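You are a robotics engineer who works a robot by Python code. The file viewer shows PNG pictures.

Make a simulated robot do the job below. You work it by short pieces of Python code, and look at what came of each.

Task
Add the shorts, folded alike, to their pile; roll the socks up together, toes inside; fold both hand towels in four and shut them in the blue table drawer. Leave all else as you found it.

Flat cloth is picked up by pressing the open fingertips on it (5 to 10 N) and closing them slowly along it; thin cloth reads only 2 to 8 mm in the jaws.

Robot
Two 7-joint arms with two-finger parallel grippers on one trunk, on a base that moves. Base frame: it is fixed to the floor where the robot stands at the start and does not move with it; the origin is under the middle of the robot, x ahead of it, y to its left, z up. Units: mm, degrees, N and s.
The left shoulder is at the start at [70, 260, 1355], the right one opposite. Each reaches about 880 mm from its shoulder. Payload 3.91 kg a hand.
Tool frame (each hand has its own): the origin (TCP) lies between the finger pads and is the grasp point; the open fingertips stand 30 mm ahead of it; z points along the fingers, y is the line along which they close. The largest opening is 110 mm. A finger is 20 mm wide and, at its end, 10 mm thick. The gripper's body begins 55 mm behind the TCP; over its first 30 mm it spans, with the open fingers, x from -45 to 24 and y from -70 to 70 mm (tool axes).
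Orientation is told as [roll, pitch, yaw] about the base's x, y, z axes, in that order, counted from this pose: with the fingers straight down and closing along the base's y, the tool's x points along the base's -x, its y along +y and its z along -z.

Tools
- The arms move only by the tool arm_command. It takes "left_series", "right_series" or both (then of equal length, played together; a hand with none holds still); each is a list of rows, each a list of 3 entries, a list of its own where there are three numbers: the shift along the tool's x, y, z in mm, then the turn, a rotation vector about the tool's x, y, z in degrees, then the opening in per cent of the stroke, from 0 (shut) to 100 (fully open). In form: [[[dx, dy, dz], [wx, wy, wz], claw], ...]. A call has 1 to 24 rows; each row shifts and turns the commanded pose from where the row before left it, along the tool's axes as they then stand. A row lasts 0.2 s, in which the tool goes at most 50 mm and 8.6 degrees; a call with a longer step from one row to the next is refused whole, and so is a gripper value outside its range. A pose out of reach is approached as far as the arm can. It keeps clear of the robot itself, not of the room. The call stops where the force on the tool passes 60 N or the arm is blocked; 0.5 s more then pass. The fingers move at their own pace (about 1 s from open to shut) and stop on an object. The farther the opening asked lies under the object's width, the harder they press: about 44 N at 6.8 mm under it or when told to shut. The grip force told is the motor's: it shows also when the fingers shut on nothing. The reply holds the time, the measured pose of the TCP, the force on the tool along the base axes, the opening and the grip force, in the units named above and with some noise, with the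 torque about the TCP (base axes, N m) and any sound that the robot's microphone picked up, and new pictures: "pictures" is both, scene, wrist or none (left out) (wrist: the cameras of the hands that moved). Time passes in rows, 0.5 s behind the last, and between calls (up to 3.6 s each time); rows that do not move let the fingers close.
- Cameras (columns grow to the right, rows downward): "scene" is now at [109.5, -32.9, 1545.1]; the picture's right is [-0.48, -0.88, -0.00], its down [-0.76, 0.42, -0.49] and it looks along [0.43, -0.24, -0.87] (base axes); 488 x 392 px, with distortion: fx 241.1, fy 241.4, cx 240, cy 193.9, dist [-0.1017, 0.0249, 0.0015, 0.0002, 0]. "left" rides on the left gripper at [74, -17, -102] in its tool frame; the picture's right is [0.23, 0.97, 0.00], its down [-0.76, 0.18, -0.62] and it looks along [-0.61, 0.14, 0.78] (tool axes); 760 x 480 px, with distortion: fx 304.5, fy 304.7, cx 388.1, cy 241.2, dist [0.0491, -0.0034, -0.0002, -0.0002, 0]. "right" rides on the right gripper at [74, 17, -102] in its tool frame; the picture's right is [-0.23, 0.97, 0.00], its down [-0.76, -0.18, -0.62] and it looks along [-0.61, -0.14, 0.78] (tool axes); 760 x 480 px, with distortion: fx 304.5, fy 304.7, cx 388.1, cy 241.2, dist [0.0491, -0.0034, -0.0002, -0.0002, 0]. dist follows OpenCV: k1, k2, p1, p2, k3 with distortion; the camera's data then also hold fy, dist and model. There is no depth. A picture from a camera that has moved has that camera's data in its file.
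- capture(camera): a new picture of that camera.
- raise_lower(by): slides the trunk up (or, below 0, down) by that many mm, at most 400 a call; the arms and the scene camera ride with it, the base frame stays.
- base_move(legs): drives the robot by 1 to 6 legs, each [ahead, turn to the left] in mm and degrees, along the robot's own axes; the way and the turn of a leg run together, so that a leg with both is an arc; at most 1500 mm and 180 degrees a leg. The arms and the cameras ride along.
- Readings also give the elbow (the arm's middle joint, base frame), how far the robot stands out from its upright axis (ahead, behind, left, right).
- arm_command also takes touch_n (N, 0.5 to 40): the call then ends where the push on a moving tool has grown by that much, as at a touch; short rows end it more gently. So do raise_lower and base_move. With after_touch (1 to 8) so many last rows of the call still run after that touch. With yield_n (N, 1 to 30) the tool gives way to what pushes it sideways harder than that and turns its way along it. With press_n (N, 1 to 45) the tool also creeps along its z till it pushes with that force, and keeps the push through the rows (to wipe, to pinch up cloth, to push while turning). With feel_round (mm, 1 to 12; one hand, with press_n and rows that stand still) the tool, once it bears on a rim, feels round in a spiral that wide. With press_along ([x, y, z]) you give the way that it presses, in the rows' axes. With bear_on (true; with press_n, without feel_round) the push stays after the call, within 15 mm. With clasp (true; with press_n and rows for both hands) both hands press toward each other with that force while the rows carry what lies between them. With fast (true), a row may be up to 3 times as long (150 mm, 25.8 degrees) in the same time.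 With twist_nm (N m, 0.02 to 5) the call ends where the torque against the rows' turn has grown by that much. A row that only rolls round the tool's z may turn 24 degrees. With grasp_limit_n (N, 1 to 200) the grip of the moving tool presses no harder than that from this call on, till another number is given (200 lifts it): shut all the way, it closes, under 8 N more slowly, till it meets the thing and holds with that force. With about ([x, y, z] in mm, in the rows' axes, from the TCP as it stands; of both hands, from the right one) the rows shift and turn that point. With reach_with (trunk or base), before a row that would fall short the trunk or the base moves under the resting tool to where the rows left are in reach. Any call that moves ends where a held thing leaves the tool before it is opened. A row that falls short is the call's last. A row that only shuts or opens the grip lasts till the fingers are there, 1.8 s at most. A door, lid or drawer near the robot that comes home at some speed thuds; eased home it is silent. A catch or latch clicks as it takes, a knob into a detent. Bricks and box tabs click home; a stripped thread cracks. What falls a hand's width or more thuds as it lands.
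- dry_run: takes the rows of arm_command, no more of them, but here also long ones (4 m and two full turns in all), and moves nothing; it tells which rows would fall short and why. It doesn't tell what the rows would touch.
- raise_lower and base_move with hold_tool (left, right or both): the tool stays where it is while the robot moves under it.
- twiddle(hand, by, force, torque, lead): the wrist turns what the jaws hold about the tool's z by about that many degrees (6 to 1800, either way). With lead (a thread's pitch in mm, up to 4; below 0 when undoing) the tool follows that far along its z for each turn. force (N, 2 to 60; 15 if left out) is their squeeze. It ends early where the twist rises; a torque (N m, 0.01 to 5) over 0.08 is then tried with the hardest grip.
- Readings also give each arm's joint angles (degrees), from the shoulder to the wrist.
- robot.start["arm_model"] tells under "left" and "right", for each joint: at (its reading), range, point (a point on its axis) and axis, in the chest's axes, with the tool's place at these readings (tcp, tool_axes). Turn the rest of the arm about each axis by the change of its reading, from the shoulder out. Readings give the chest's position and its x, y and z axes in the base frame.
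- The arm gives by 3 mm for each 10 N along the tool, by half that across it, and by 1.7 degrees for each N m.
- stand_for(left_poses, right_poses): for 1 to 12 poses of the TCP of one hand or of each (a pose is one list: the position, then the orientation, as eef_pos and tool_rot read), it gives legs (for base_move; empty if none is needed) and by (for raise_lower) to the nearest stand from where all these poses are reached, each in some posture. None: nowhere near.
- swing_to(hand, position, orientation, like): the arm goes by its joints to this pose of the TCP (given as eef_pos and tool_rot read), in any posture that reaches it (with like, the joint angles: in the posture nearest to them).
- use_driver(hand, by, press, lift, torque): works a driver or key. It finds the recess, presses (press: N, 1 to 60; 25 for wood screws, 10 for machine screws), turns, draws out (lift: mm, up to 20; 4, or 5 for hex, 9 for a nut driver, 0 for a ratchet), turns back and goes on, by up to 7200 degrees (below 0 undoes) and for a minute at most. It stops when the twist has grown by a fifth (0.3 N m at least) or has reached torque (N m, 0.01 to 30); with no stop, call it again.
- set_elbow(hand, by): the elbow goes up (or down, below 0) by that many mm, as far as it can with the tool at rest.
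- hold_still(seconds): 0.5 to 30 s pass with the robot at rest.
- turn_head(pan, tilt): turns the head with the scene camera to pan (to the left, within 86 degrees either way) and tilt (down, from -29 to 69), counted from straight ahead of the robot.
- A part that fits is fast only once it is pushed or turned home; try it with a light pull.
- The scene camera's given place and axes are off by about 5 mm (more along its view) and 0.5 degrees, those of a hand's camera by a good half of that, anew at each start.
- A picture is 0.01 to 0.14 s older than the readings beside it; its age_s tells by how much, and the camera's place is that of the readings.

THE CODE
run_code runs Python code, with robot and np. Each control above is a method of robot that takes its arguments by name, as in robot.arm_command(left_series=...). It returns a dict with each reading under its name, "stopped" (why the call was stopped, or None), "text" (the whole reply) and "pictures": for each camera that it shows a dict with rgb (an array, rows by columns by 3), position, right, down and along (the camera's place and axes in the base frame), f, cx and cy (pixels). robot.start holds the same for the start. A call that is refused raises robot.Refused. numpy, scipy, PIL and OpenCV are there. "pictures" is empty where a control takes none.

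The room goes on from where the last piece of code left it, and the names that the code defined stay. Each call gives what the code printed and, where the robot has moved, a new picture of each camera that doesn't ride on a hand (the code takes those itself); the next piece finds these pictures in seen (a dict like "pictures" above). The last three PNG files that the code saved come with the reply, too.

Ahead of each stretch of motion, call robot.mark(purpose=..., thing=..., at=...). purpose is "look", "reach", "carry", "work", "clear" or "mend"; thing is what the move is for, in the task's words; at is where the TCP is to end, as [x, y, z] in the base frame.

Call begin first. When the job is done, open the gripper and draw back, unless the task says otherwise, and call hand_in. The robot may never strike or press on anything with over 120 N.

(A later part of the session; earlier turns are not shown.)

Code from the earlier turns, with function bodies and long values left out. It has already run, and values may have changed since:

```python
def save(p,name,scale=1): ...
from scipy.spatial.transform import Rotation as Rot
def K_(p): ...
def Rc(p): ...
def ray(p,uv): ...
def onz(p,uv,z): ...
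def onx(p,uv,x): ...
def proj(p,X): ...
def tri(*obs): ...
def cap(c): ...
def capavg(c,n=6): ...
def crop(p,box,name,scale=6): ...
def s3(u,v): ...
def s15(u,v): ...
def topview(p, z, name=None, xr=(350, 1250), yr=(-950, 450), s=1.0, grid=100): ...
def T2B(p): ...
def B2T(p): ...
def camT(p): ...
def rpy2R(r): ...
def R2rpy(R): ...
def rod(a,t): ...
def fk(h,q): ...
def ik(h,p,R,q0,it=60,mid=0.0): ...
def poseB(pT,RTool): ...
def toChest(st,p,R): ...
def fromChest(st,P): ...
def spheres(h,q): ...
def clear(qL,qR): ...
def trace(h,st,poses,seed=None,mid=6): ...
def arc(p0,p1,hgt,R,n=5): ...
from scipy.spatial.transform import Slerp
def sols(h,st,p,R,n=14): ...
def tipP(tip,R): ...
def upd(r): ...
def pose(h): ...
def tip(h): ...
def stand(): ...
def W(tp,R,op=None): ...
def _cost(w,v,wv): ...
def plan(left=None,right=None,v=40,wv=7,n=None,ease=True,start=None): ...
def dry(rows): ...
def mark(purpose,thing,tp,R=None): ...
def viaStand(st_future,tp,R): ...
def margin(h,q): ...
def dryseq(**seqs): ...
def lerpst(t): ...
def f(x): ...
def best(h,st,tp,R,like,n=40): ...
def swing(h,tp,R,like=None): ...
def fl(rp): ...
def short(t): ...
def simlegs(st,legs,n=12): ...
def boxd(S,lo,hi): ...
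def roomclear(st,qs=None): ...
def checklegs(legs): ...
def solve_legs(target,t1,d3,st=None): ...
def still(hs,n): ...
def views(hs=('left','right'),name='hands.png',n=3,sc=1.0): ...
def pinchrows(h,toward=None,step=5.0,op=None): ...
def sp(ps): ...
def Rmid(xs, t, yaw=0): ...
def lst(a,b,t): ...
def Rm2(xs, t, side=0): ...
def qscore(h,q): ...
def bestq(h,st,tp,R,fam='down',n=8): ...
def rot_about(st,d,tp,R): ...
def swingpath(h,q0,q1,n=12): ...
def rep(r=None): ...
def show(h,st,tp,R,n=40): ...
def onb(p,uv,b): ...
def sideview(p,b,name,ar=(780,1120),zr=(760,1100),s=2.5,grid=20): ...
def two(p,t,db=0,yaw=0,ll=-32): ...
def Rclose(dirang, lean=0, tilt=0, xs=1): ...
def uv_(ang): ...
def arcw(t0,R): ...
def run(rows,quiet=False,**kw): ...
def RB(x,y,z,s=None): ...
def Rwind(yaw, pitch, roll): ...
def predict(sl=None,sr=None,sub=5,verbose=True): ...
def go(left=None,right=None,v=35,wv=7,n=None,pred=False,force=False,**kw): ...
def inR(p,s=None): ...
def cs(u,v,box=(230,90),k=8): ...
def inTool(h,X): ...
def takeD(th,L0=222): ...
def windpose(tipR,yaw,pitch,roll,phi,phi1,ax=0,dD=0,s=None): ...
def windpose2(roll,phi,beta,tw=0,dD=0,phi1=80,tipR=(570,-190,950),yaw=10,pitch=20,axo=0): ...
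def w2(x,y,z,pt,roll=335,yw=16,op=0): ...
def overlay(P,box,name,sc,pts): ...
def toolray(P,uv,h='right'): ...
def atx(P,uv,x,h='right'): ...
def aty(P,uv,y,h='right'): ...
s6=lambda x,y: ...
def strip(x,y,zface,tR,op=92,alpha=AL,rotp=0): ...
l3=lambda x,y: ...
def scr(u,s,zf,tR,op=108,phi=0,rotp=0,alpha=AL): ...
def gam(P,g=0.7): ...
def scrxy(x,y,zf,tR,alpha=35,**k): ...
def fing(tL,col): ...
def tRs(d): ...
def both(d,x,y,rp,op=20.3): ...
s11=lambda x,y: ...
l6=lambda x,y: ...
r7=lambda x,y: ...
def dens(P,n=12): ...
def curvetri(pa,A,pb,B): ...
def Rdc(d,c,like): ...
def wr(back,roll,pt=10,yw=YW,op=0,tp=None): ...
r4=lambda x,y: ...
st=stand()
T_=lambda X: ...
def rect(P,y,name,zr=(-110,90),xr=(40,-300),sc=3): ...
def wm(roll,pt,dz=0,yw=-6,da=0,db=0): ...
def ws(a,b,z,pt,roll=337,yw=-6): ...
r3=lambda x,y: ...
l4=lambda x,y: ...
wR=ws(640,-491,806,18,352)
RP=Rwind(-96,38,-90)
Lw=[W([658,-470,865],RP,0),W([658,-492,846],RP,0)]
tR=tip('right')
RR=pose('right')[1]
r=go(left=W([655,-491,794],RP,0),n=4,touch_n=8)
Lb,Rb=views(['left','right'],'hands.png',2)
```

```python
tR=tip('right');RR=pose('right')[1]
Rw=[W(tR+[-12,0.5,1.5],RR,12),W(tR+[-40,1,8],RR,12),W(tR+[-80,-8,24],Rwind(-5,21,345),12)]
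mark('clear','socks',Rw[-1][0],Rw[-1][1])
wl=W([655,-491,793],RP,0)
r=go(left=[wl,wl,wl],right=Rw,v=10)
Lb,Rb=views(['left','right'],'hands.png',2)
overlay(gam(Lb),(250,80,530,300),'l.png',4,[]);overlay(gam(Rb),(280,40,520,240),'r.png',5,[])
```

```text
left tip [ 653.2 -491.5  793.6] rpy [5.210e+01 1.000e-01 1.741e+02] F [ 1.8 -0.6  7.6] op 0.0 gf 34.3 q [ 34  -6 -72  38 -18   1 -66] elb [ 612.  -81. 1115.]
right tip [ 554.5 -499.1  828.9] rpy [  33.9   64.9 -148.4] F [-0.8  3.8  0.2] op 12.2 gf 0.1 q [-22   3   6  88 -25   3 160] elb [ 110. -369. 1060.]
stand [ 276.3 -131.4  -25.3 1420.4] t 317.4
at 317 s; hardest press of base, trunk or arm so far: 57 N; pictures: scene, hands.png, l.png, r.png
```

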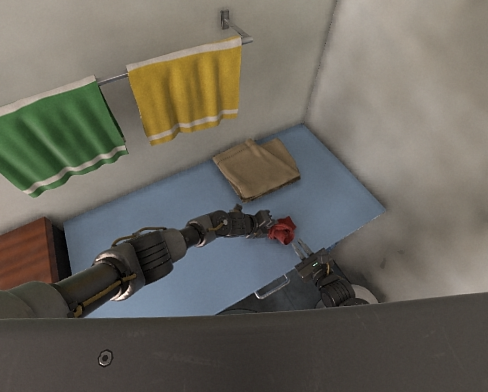

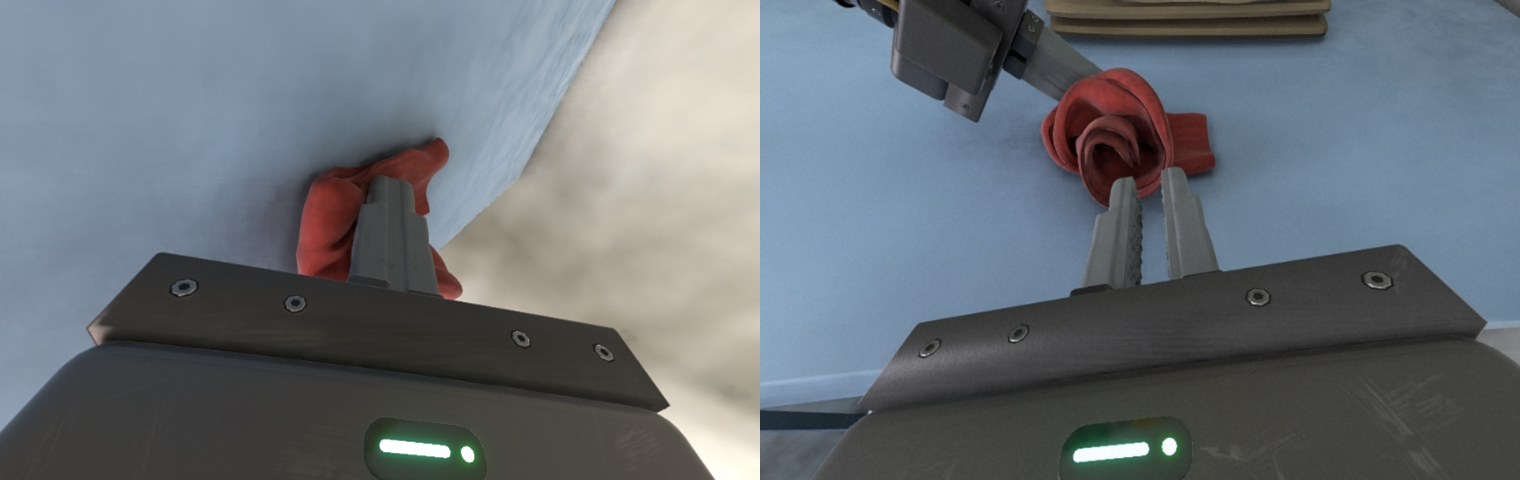

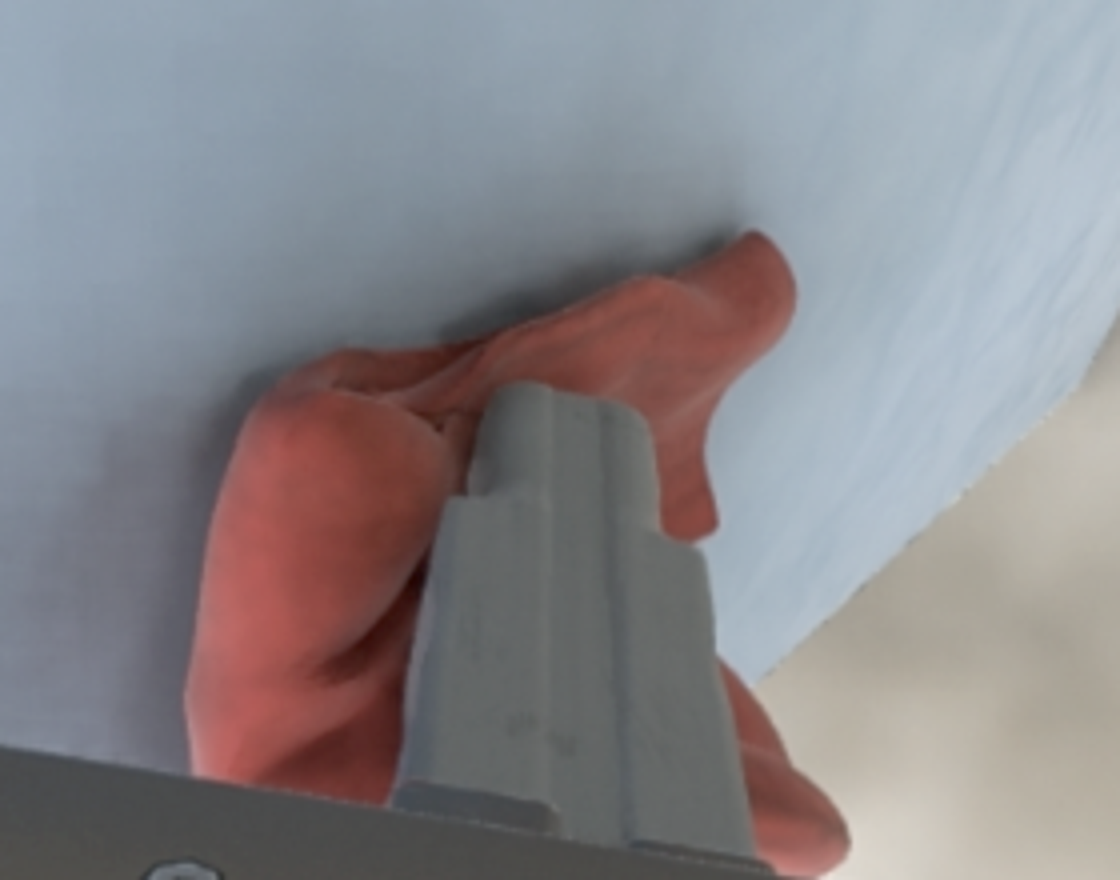

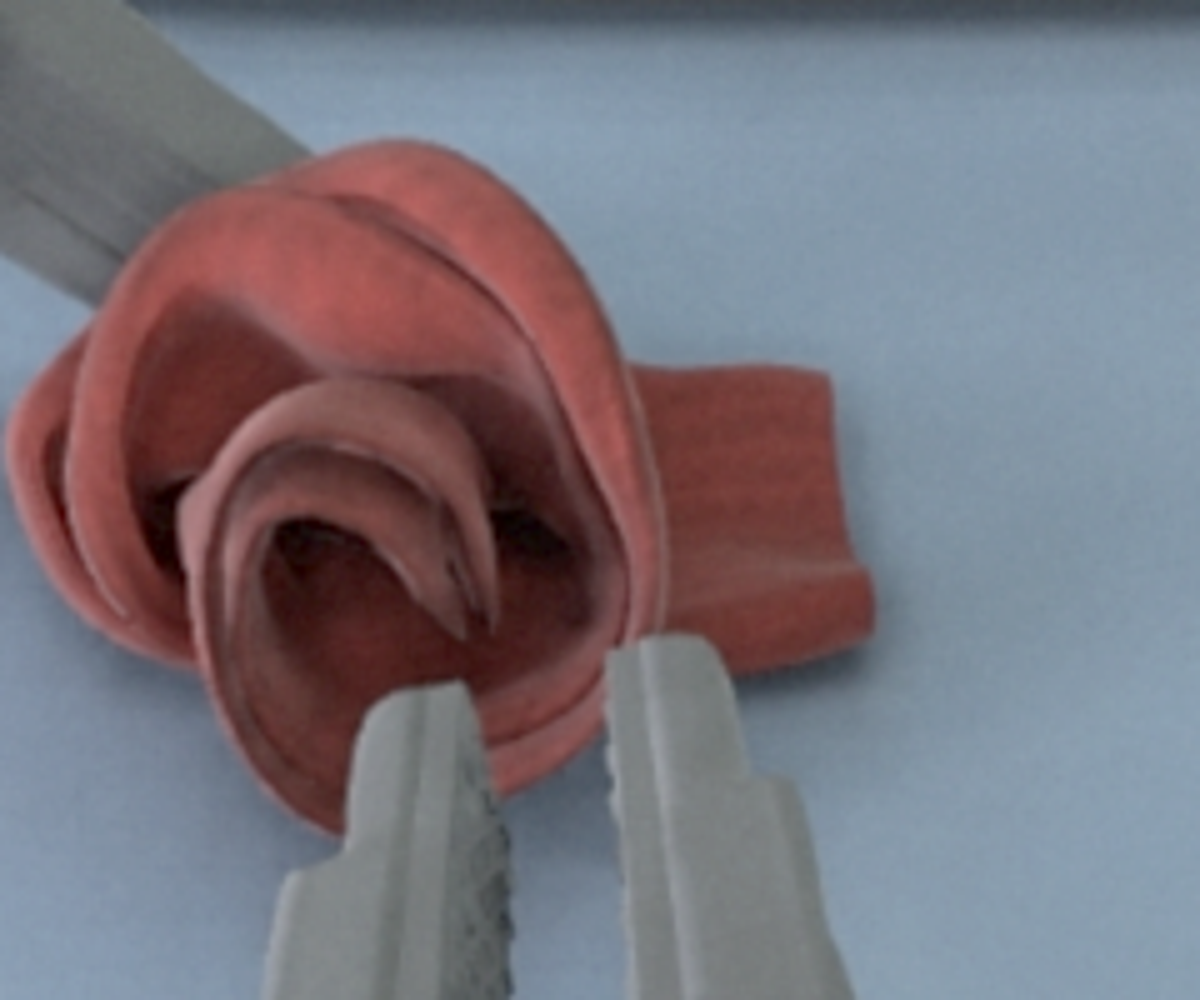

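```python
mark('clear','socks',[650,-488,848],RP)
r=go(left=[W([653,-491,812],RP,0),W([648,-490,832],RP,0),W([645,-486,852],RP,0)],v=8)
Lb,Rb=views(['left','right'],'hands.png',2)
overlay(gam(Lb),(220,60,500,300),'l.png',4,[]);overlay(gam(Rb),(260,20,520,240),'r.png',5,[])
```

```text
left tip [ 646.  -485.2  849.7] rpy [ 51.7   0.  173.7] F [ 0.6 -0.5  0.8] op 0.0 gf 33.8 q [ 33   2 -70  61 -22 -13 -61] elb [ 635.  -33. 1108.]
right tip [ 554.8 -499.4  828.7] rpy [  33.9   64.9 -148.4] F [-1.1  3.9  0.1] op 12.2 gf 0.2 q [-22   3   6  88 -25   3 160] elb [ 110. -369. 1060.]
stand [ 276.3 -131.4  -25.3 1420.4] t 319.7
at 320 s; hardest press of base, trunk or arm so far: 57 N; pictures: scene, hands.png, l.png, r.png
```

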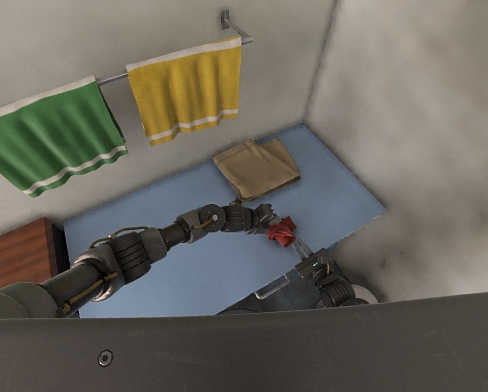

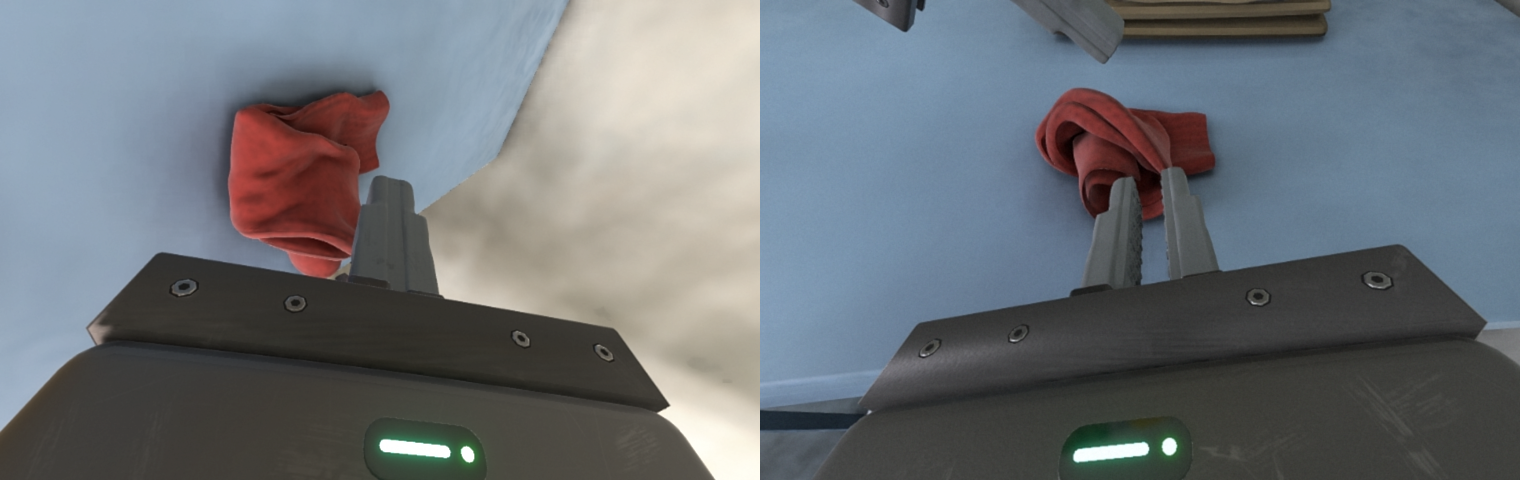

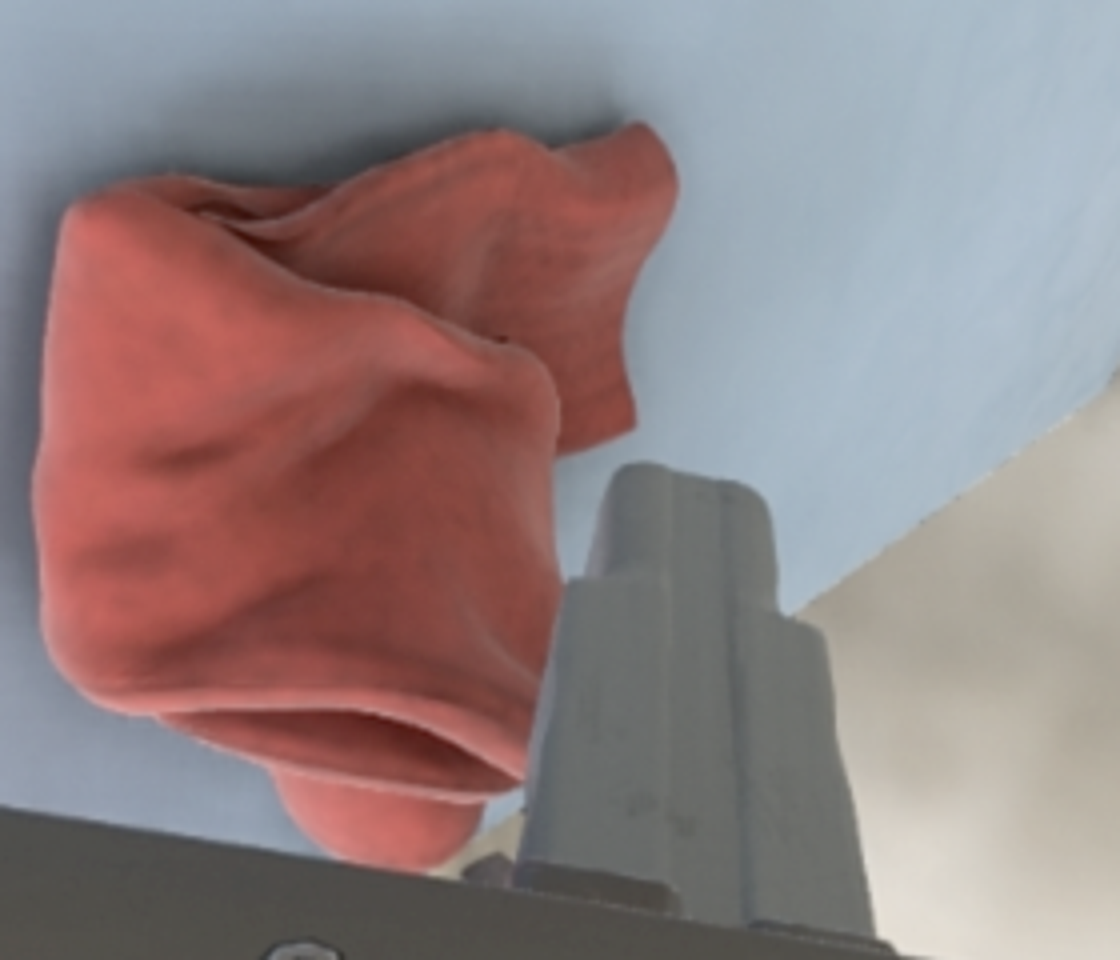

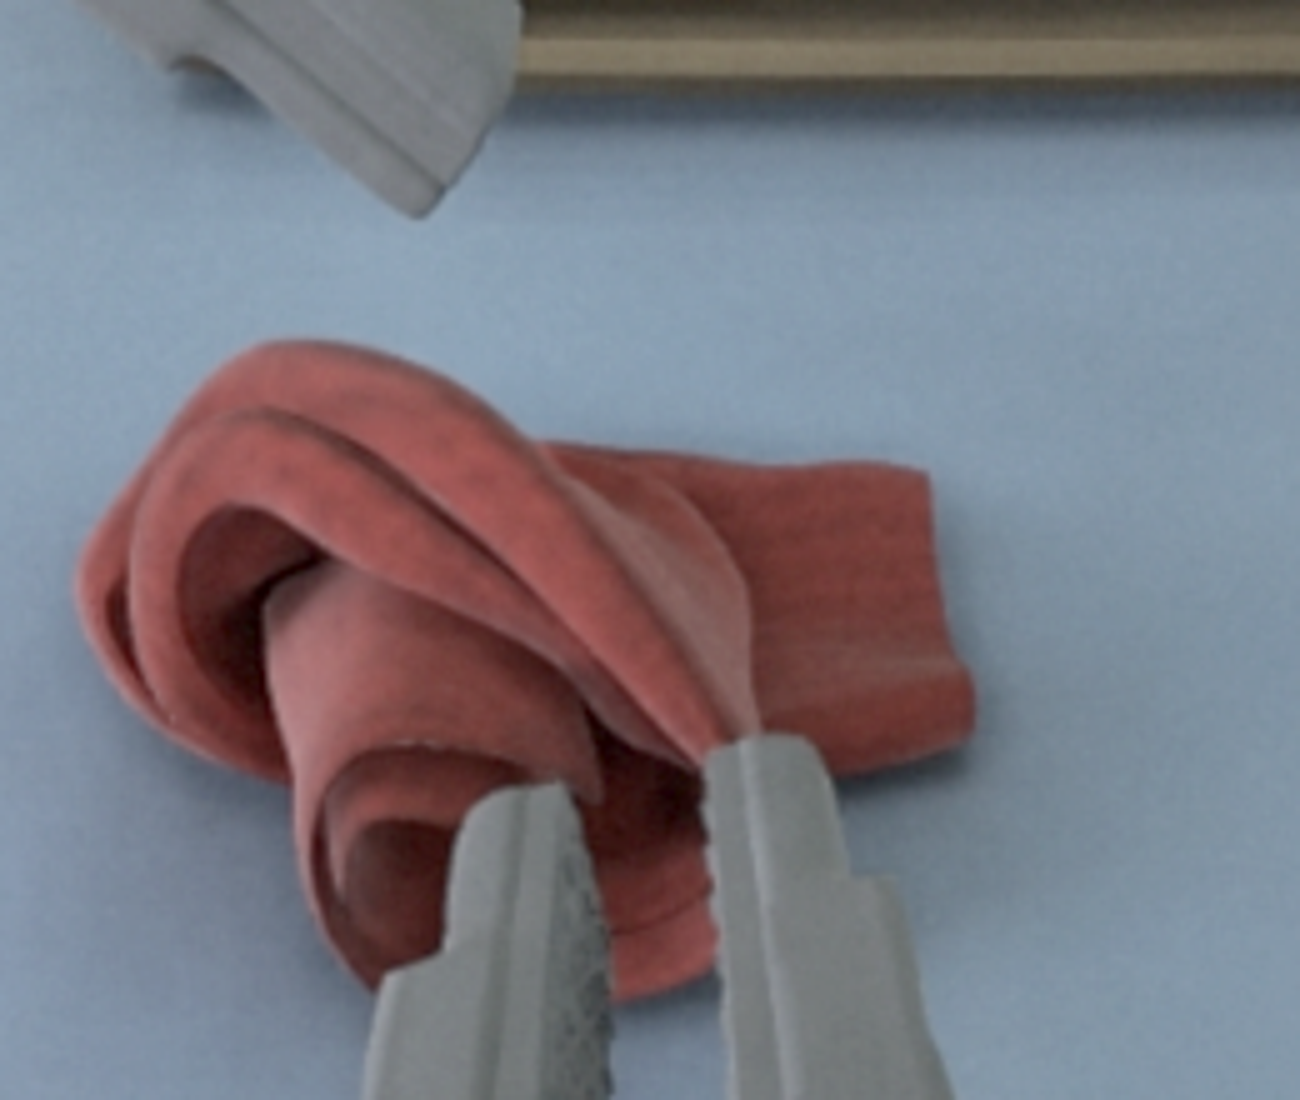

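```python
S=camT(capavg('scene',14));topview(S,805,'top.png',(540,720),(-590,-400),5,20)
r5=lambda x,y:(260+x/5-.5,20+y/5-.5);l4=lambda x,y:(220+x/4-.5,60+y/4-.5)
print('near edge outer');curvetri(Lb,[l4(*p) for p in((60,670),(140,712),(300,700),(400,705),(480,740),(525,770))],Rb,[r5(*p) for p in((110,680),(80,580),(150,470),(230,400),(330,400),(450,490),(560,590),(700,750))])
print('core');curvetri(Lb,[l4(*p) for p in((300,830),(380,868),(450,862),(483,815))],Rb,[r5(*p) for p in((380,990),(320,900),(320,810),(370,750),(450,745),(550,775))])
print('far edge',[onz(Lb,l4(*p),z).round().tolist() for p,z in(((70,210),800),((170,178),785),((350,292),805),((510,345),805),((640,125),785),((635,428),785),((40,600),800))])
print([onz(Rb,r5(*p),z).round().tolist() for p,z in(((930,472),783),((972,735),783),((620,1000),783),((745,600),795),((300,342),825),((300,342),835))])
```

```text
near edge outer
[234. 227.] (array([ 617. , -433.2,  796.8]), [0.4, 0.4]) 0.0
[254. 238.] (array([ 619.9, -434.4,  812.2]), [0.2, 0.2]) 1.0833333333333333
[294. 234.] (array([ 623.2, -447.3,  825.5]), [0.1, 0.1]) 2.1666666666666665
[320. 236.] (array([ 622.3, -456.6,  833.3]), [0.1, 0.1]) 3.0
[340. 244.] (array([ 614.2, -465.5,  838.9]), [0.0, 0.0]) 3.6666666666666665
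[351. 252.] (array([ 607.5, -470.9,  842.6]), [0.1, 0.1]) 4.083333333333333
core
[294. 267.] (array([ 570.5, -462.6,  804.3]), [1.6, 1.6]) 0.9166666666666666
[314. 276.] (array([ 568.4, -465.9,  818.2]), [0.1, 0.1]) 1.5833333333333333
[332. 275.] (array([ 573. , -472.4,  827.7]), [0.1, 0.1]) 3.0
[340. 263.] (array([ 575. , -482.2,  825.1]), [0.1, 0.1]) 4.166666666666667
far edge [[674.0, -443.0, 800.0], [668.0, -464.0, 785.0], [661.0, -474.0, 805.0], [646.0, -502.0, 805.0], [662.0, -552.0, 785.0], [601.0, -563.0, 785.0], [631.0, -431.0, 800.0]]
[[673.0, -557.0, 783.0], [615.0, -553.0, 783.0], [571.0, -499.0, 783.0], [631.0, -521.0, 795.0], [646.0, -463.0, 825.0], [631.0, -465.0, 835.0]]
at 320 s; hardest press of base, trunk or arm so far: 57 N; pictures: top.png
```

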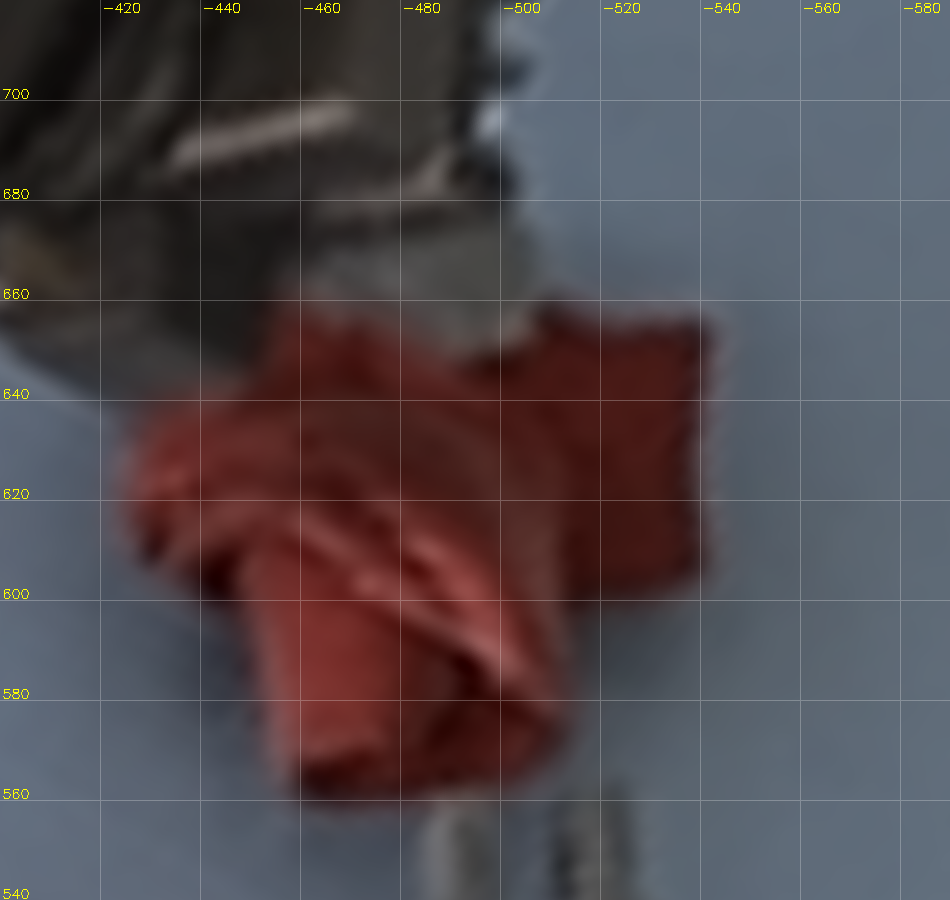

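```python
tL=tip('left');RL=pose('left')[1];tR=tip('right');RR=pose('right')[1]
RS=Rwind(-90,42,-180) if False else Rdc((0,-np.cos(np.radians(42)),-np.sin(np.radians(42))),(1,0,0),np.array([[0,-1,0],[0,0,0],[0,0,0.]]))
print(RS.round(2))
tS=np.array([619,-489,796.])
Lw=[W([632,-455,880],Slerp([0,1],Rot.from_matrix([RL,RS]))(0.55).as_matrix(),70),W(tS-RS[:,2]*75+[0,0,12],RS,110),W(tS,RS,110)]
Rw=[W(tR+[-35,-6,14],RR,20),W(tR+[-50,-10,20],RR,24),W(tR+[-50,-10,20],RR,24)]
mark('work','socks',tS,RS)
r=go(left=Lw,right=Rw,v=22,pred=True)
Lb,Rb=views(['left','right'],'hands.png',2)
overlay(gam(Lb),(180,60,600,330),'l.png',3,[]);overlay(gam(Rb),(260,0,500,200),'r.png',5,[])
```

```text
[[ 0.   -1.    0.  ]
 [-0.67 -0.   -0.74]
 [ 0.74 -0.   -0.67]]
1 e 0 {'arms': 87, 'table': 43} ([41, 9, -88, 79, -16, -23, -90], [688, -5, 1135]) ([-28, 5, 8, 93, -26, 4, 162], [79, -367, 1073])
2 e 0 {'table': 55} ([45, 10, -104, 81, -4, -26, -121], [704, -7, 1150]) ([-30, 6, 9, 95, -27, 5, 164], [66, -368, 1078])
3 e 0 {'arms': 83, 'table': 11} ([41, -4, -105, 53, -2, -12, -123], [643, -79, 1131]) ([-30, 6, 9, 95, -27, 5, 164], [66, -368, 1078])
left tip [ 618.2 -489.3  795.8] rpy [ 0.4 48.  90.3] F [ 0.5 -0.5  0.7] op 109.9 gf 0.0 q [  41   -4 -104   52   -2  -12 -123] elb [ 641.  -79. 1131.]
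right tip [ 504.5 -509.3  849.1] rpy [  33.6   64.9 -148.7] F [-0.7  4.2  0.1] op 23.1 gf 0.1 q [-29   6   9  95 -27   4 163] elb [  66. -367. 1078.]
stand [ 276.3 -131.4  -25.3 1420.4] t 323.6
at 324 s; hardest press of base, trunk or arm so far: 57 N; pictures: scene, hands.png, l.png, r.png
```

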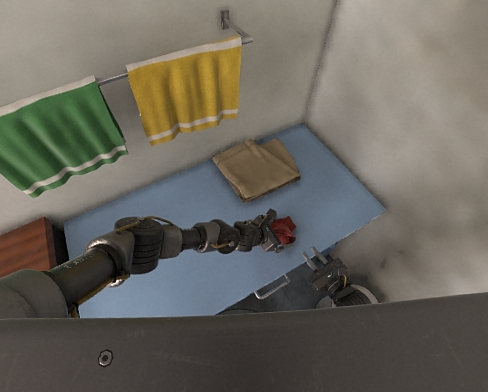

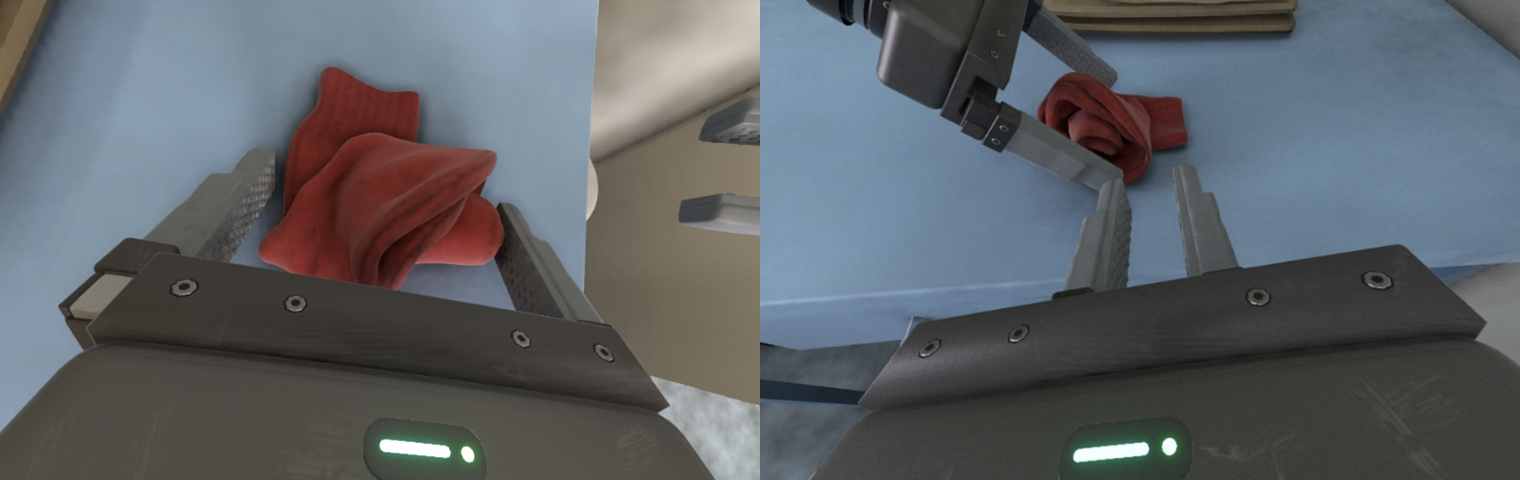

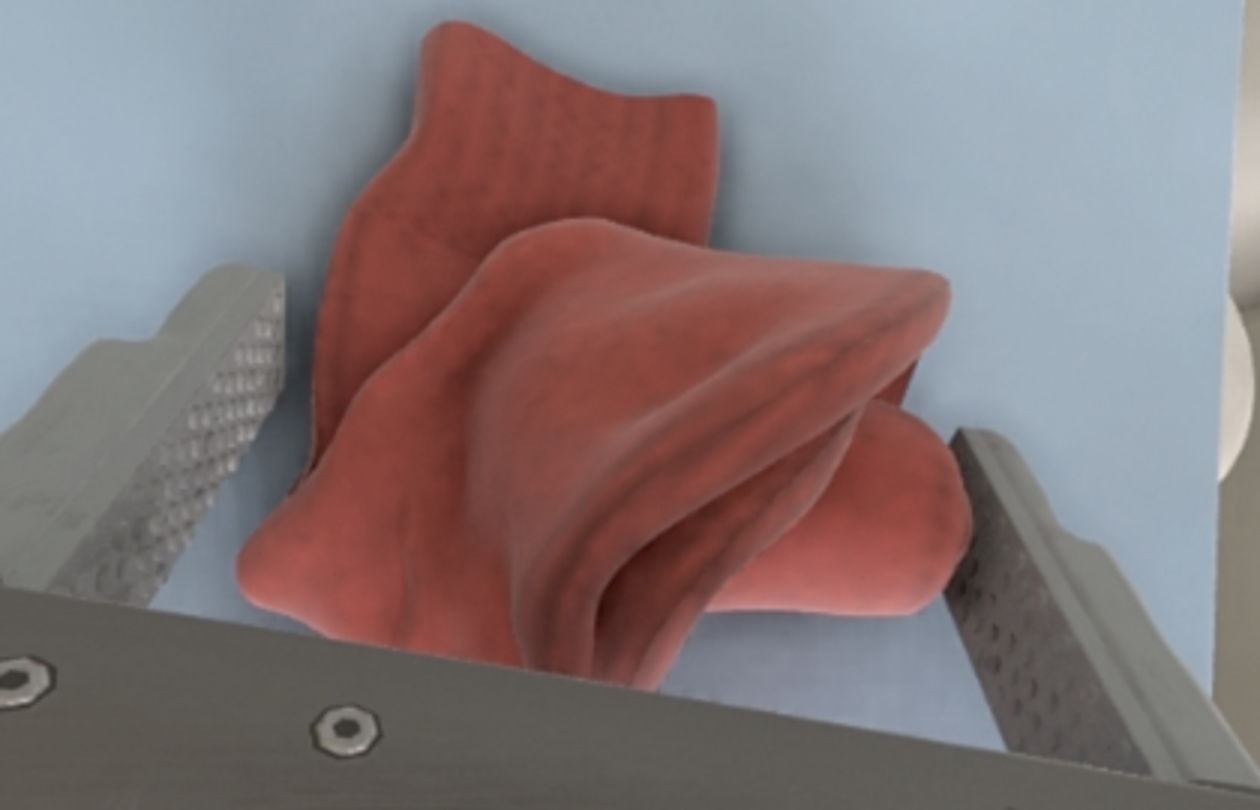

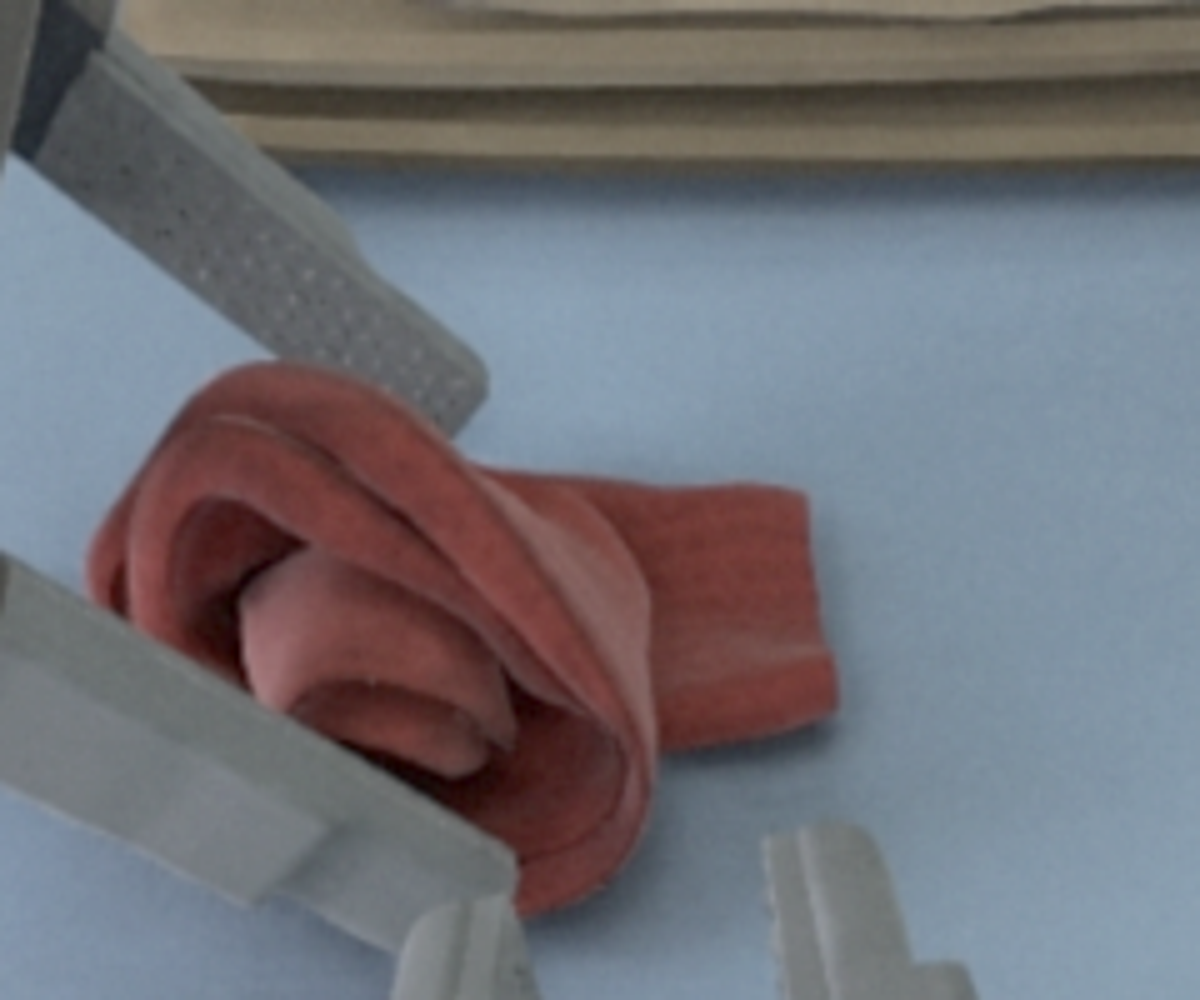

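```python
mark('work','socks',[630,-489,798],RS)
r=go(left=[W([622,-489,797],RS,90),W([630,-489,798],RS,66)],n=8)
Lb,Rb=views(['left','right'],'hands.png',2)
overlay(gam(Lb),(180,60,600,330),'l.png',3,[]);overlay(gam(Rb),(260,0,500,200),'r.png',5,[])
```

```text
left tip [ 631.  -488.7  797.9] rpy [-0.4 47.8 89.8] F [ 0.3 -0.2  1. ] op 65.1 gf 0.2 q [  42   -4 -104   52   -3  -11 -122] elb [ 646.  -79. 1135.]
right tip [ 504.5 -509.2  849.1] rpy [  33.6   64.8 -148.7] F [-0.7  4.1  0. ] op 23.1 gf 0.1 q [-29   6   9  95 -27   4 163] elb [  66. -367. 1078.]
stand [ 276.3 -131.4  -25.3 1420.4] t 325.7
at 326 s; hardest press of base, trunk or arm so far: 57 N; pictures: scene, hands.png, l.png, r.png
```

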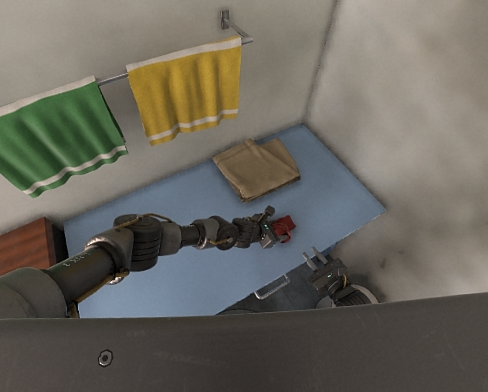

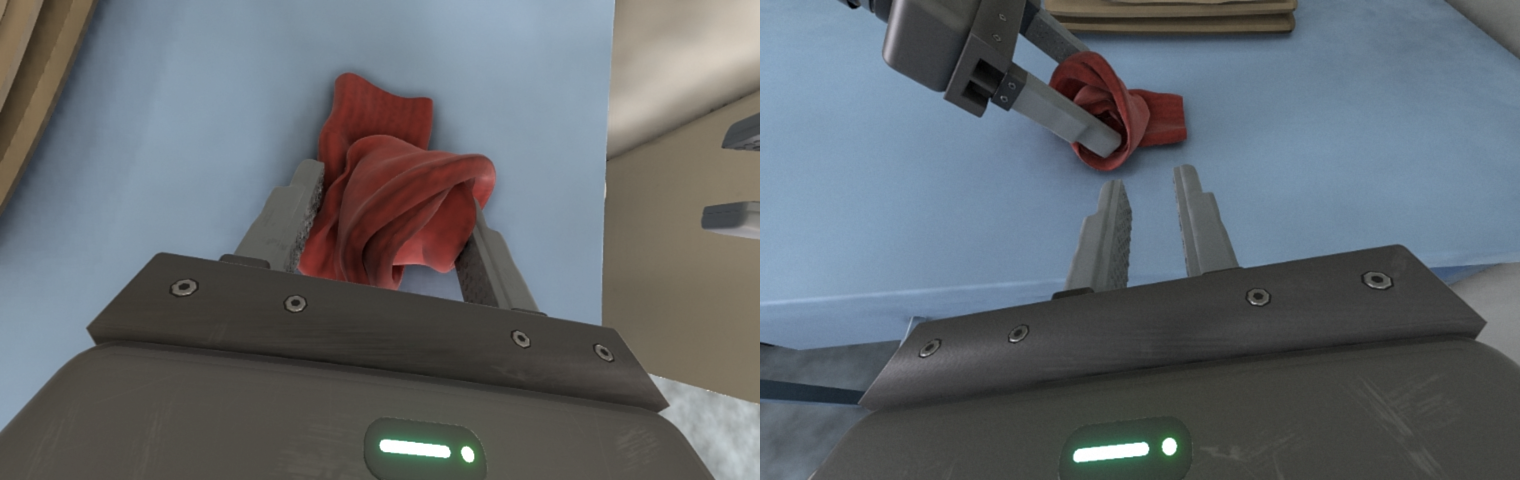

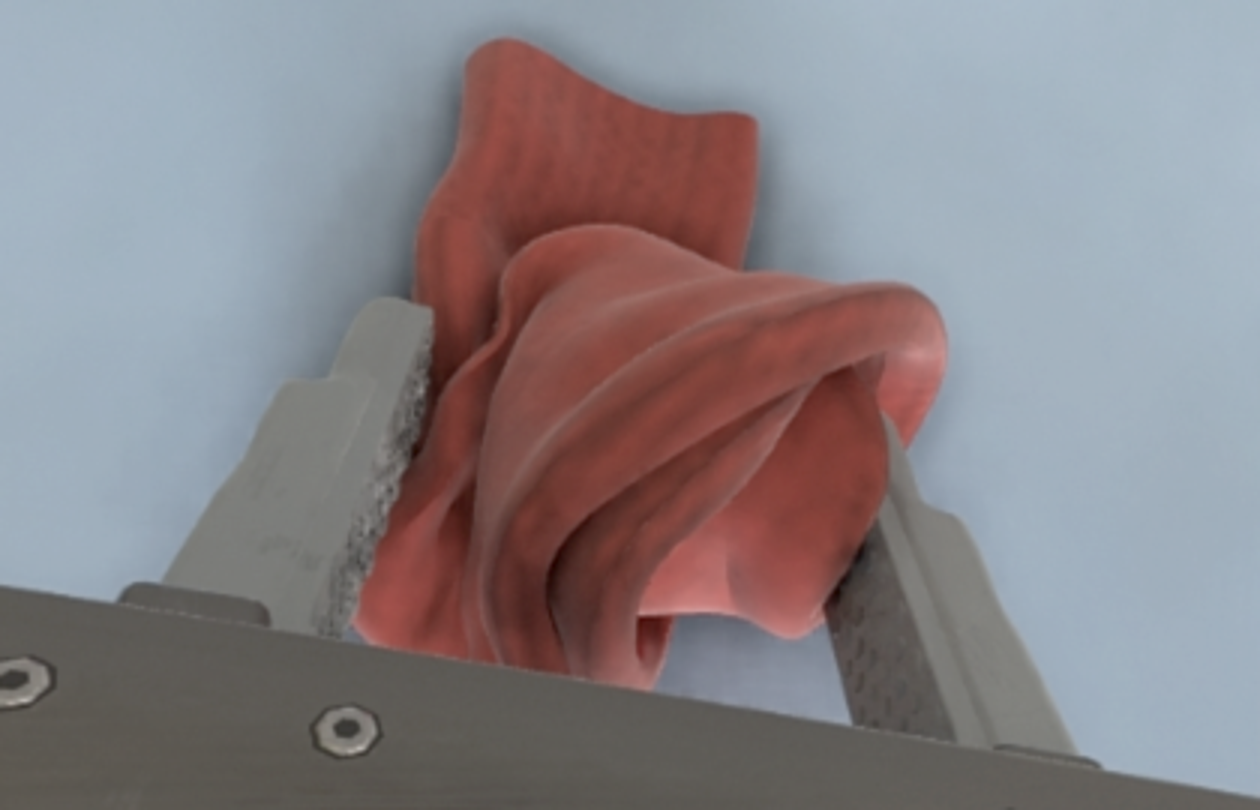

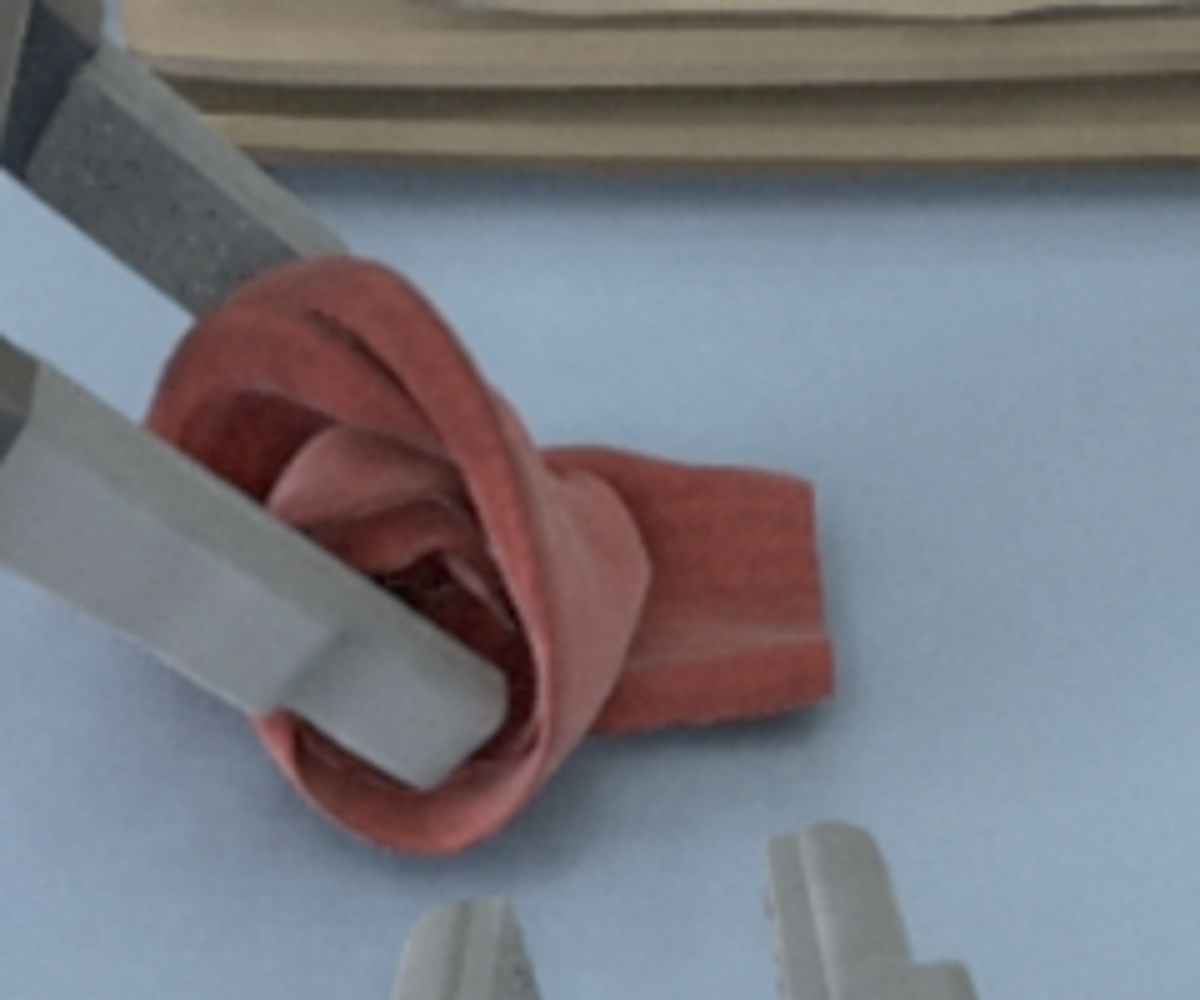

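```python
r=go(left=[W([625,-489,798],RS,88),W([621,-489,798],RS,108)],n=6)
Lb,Rb=views(['left','right'],'hands.png',2)
overlay(gam(Lb),(180,60,600,330),'l.png',3,[]);overlay(gam(Rb),(260,0,500,200),'r.png',5,[])
```

```text
left tip [ 620.3 -488.9  798. ] rpy [ 0.  48.2 90. ] F [ 0.6 -0.4  0.9] op 108.1 gf 0.0 q [  41   -4 -104   53   -2  -12 -123] elb [ 643.  -77. 1132.]
right tip [ 504.5 -509.2  849.1] rpy [  33.6   64.8 -148.7] F [-0.6  4.2  0.1] op 23.1 gf 0.0 q [-29   6   9  95 -27   4 163] elb [  66. -367. 1078.]
stand [ 276.3 -131.4  -25.3 1420.4] t 327.3
at 327 s; hardest press of base, trunk or arm so far: 57 N; pictures: scene, hands.png, l.png, r.png
```

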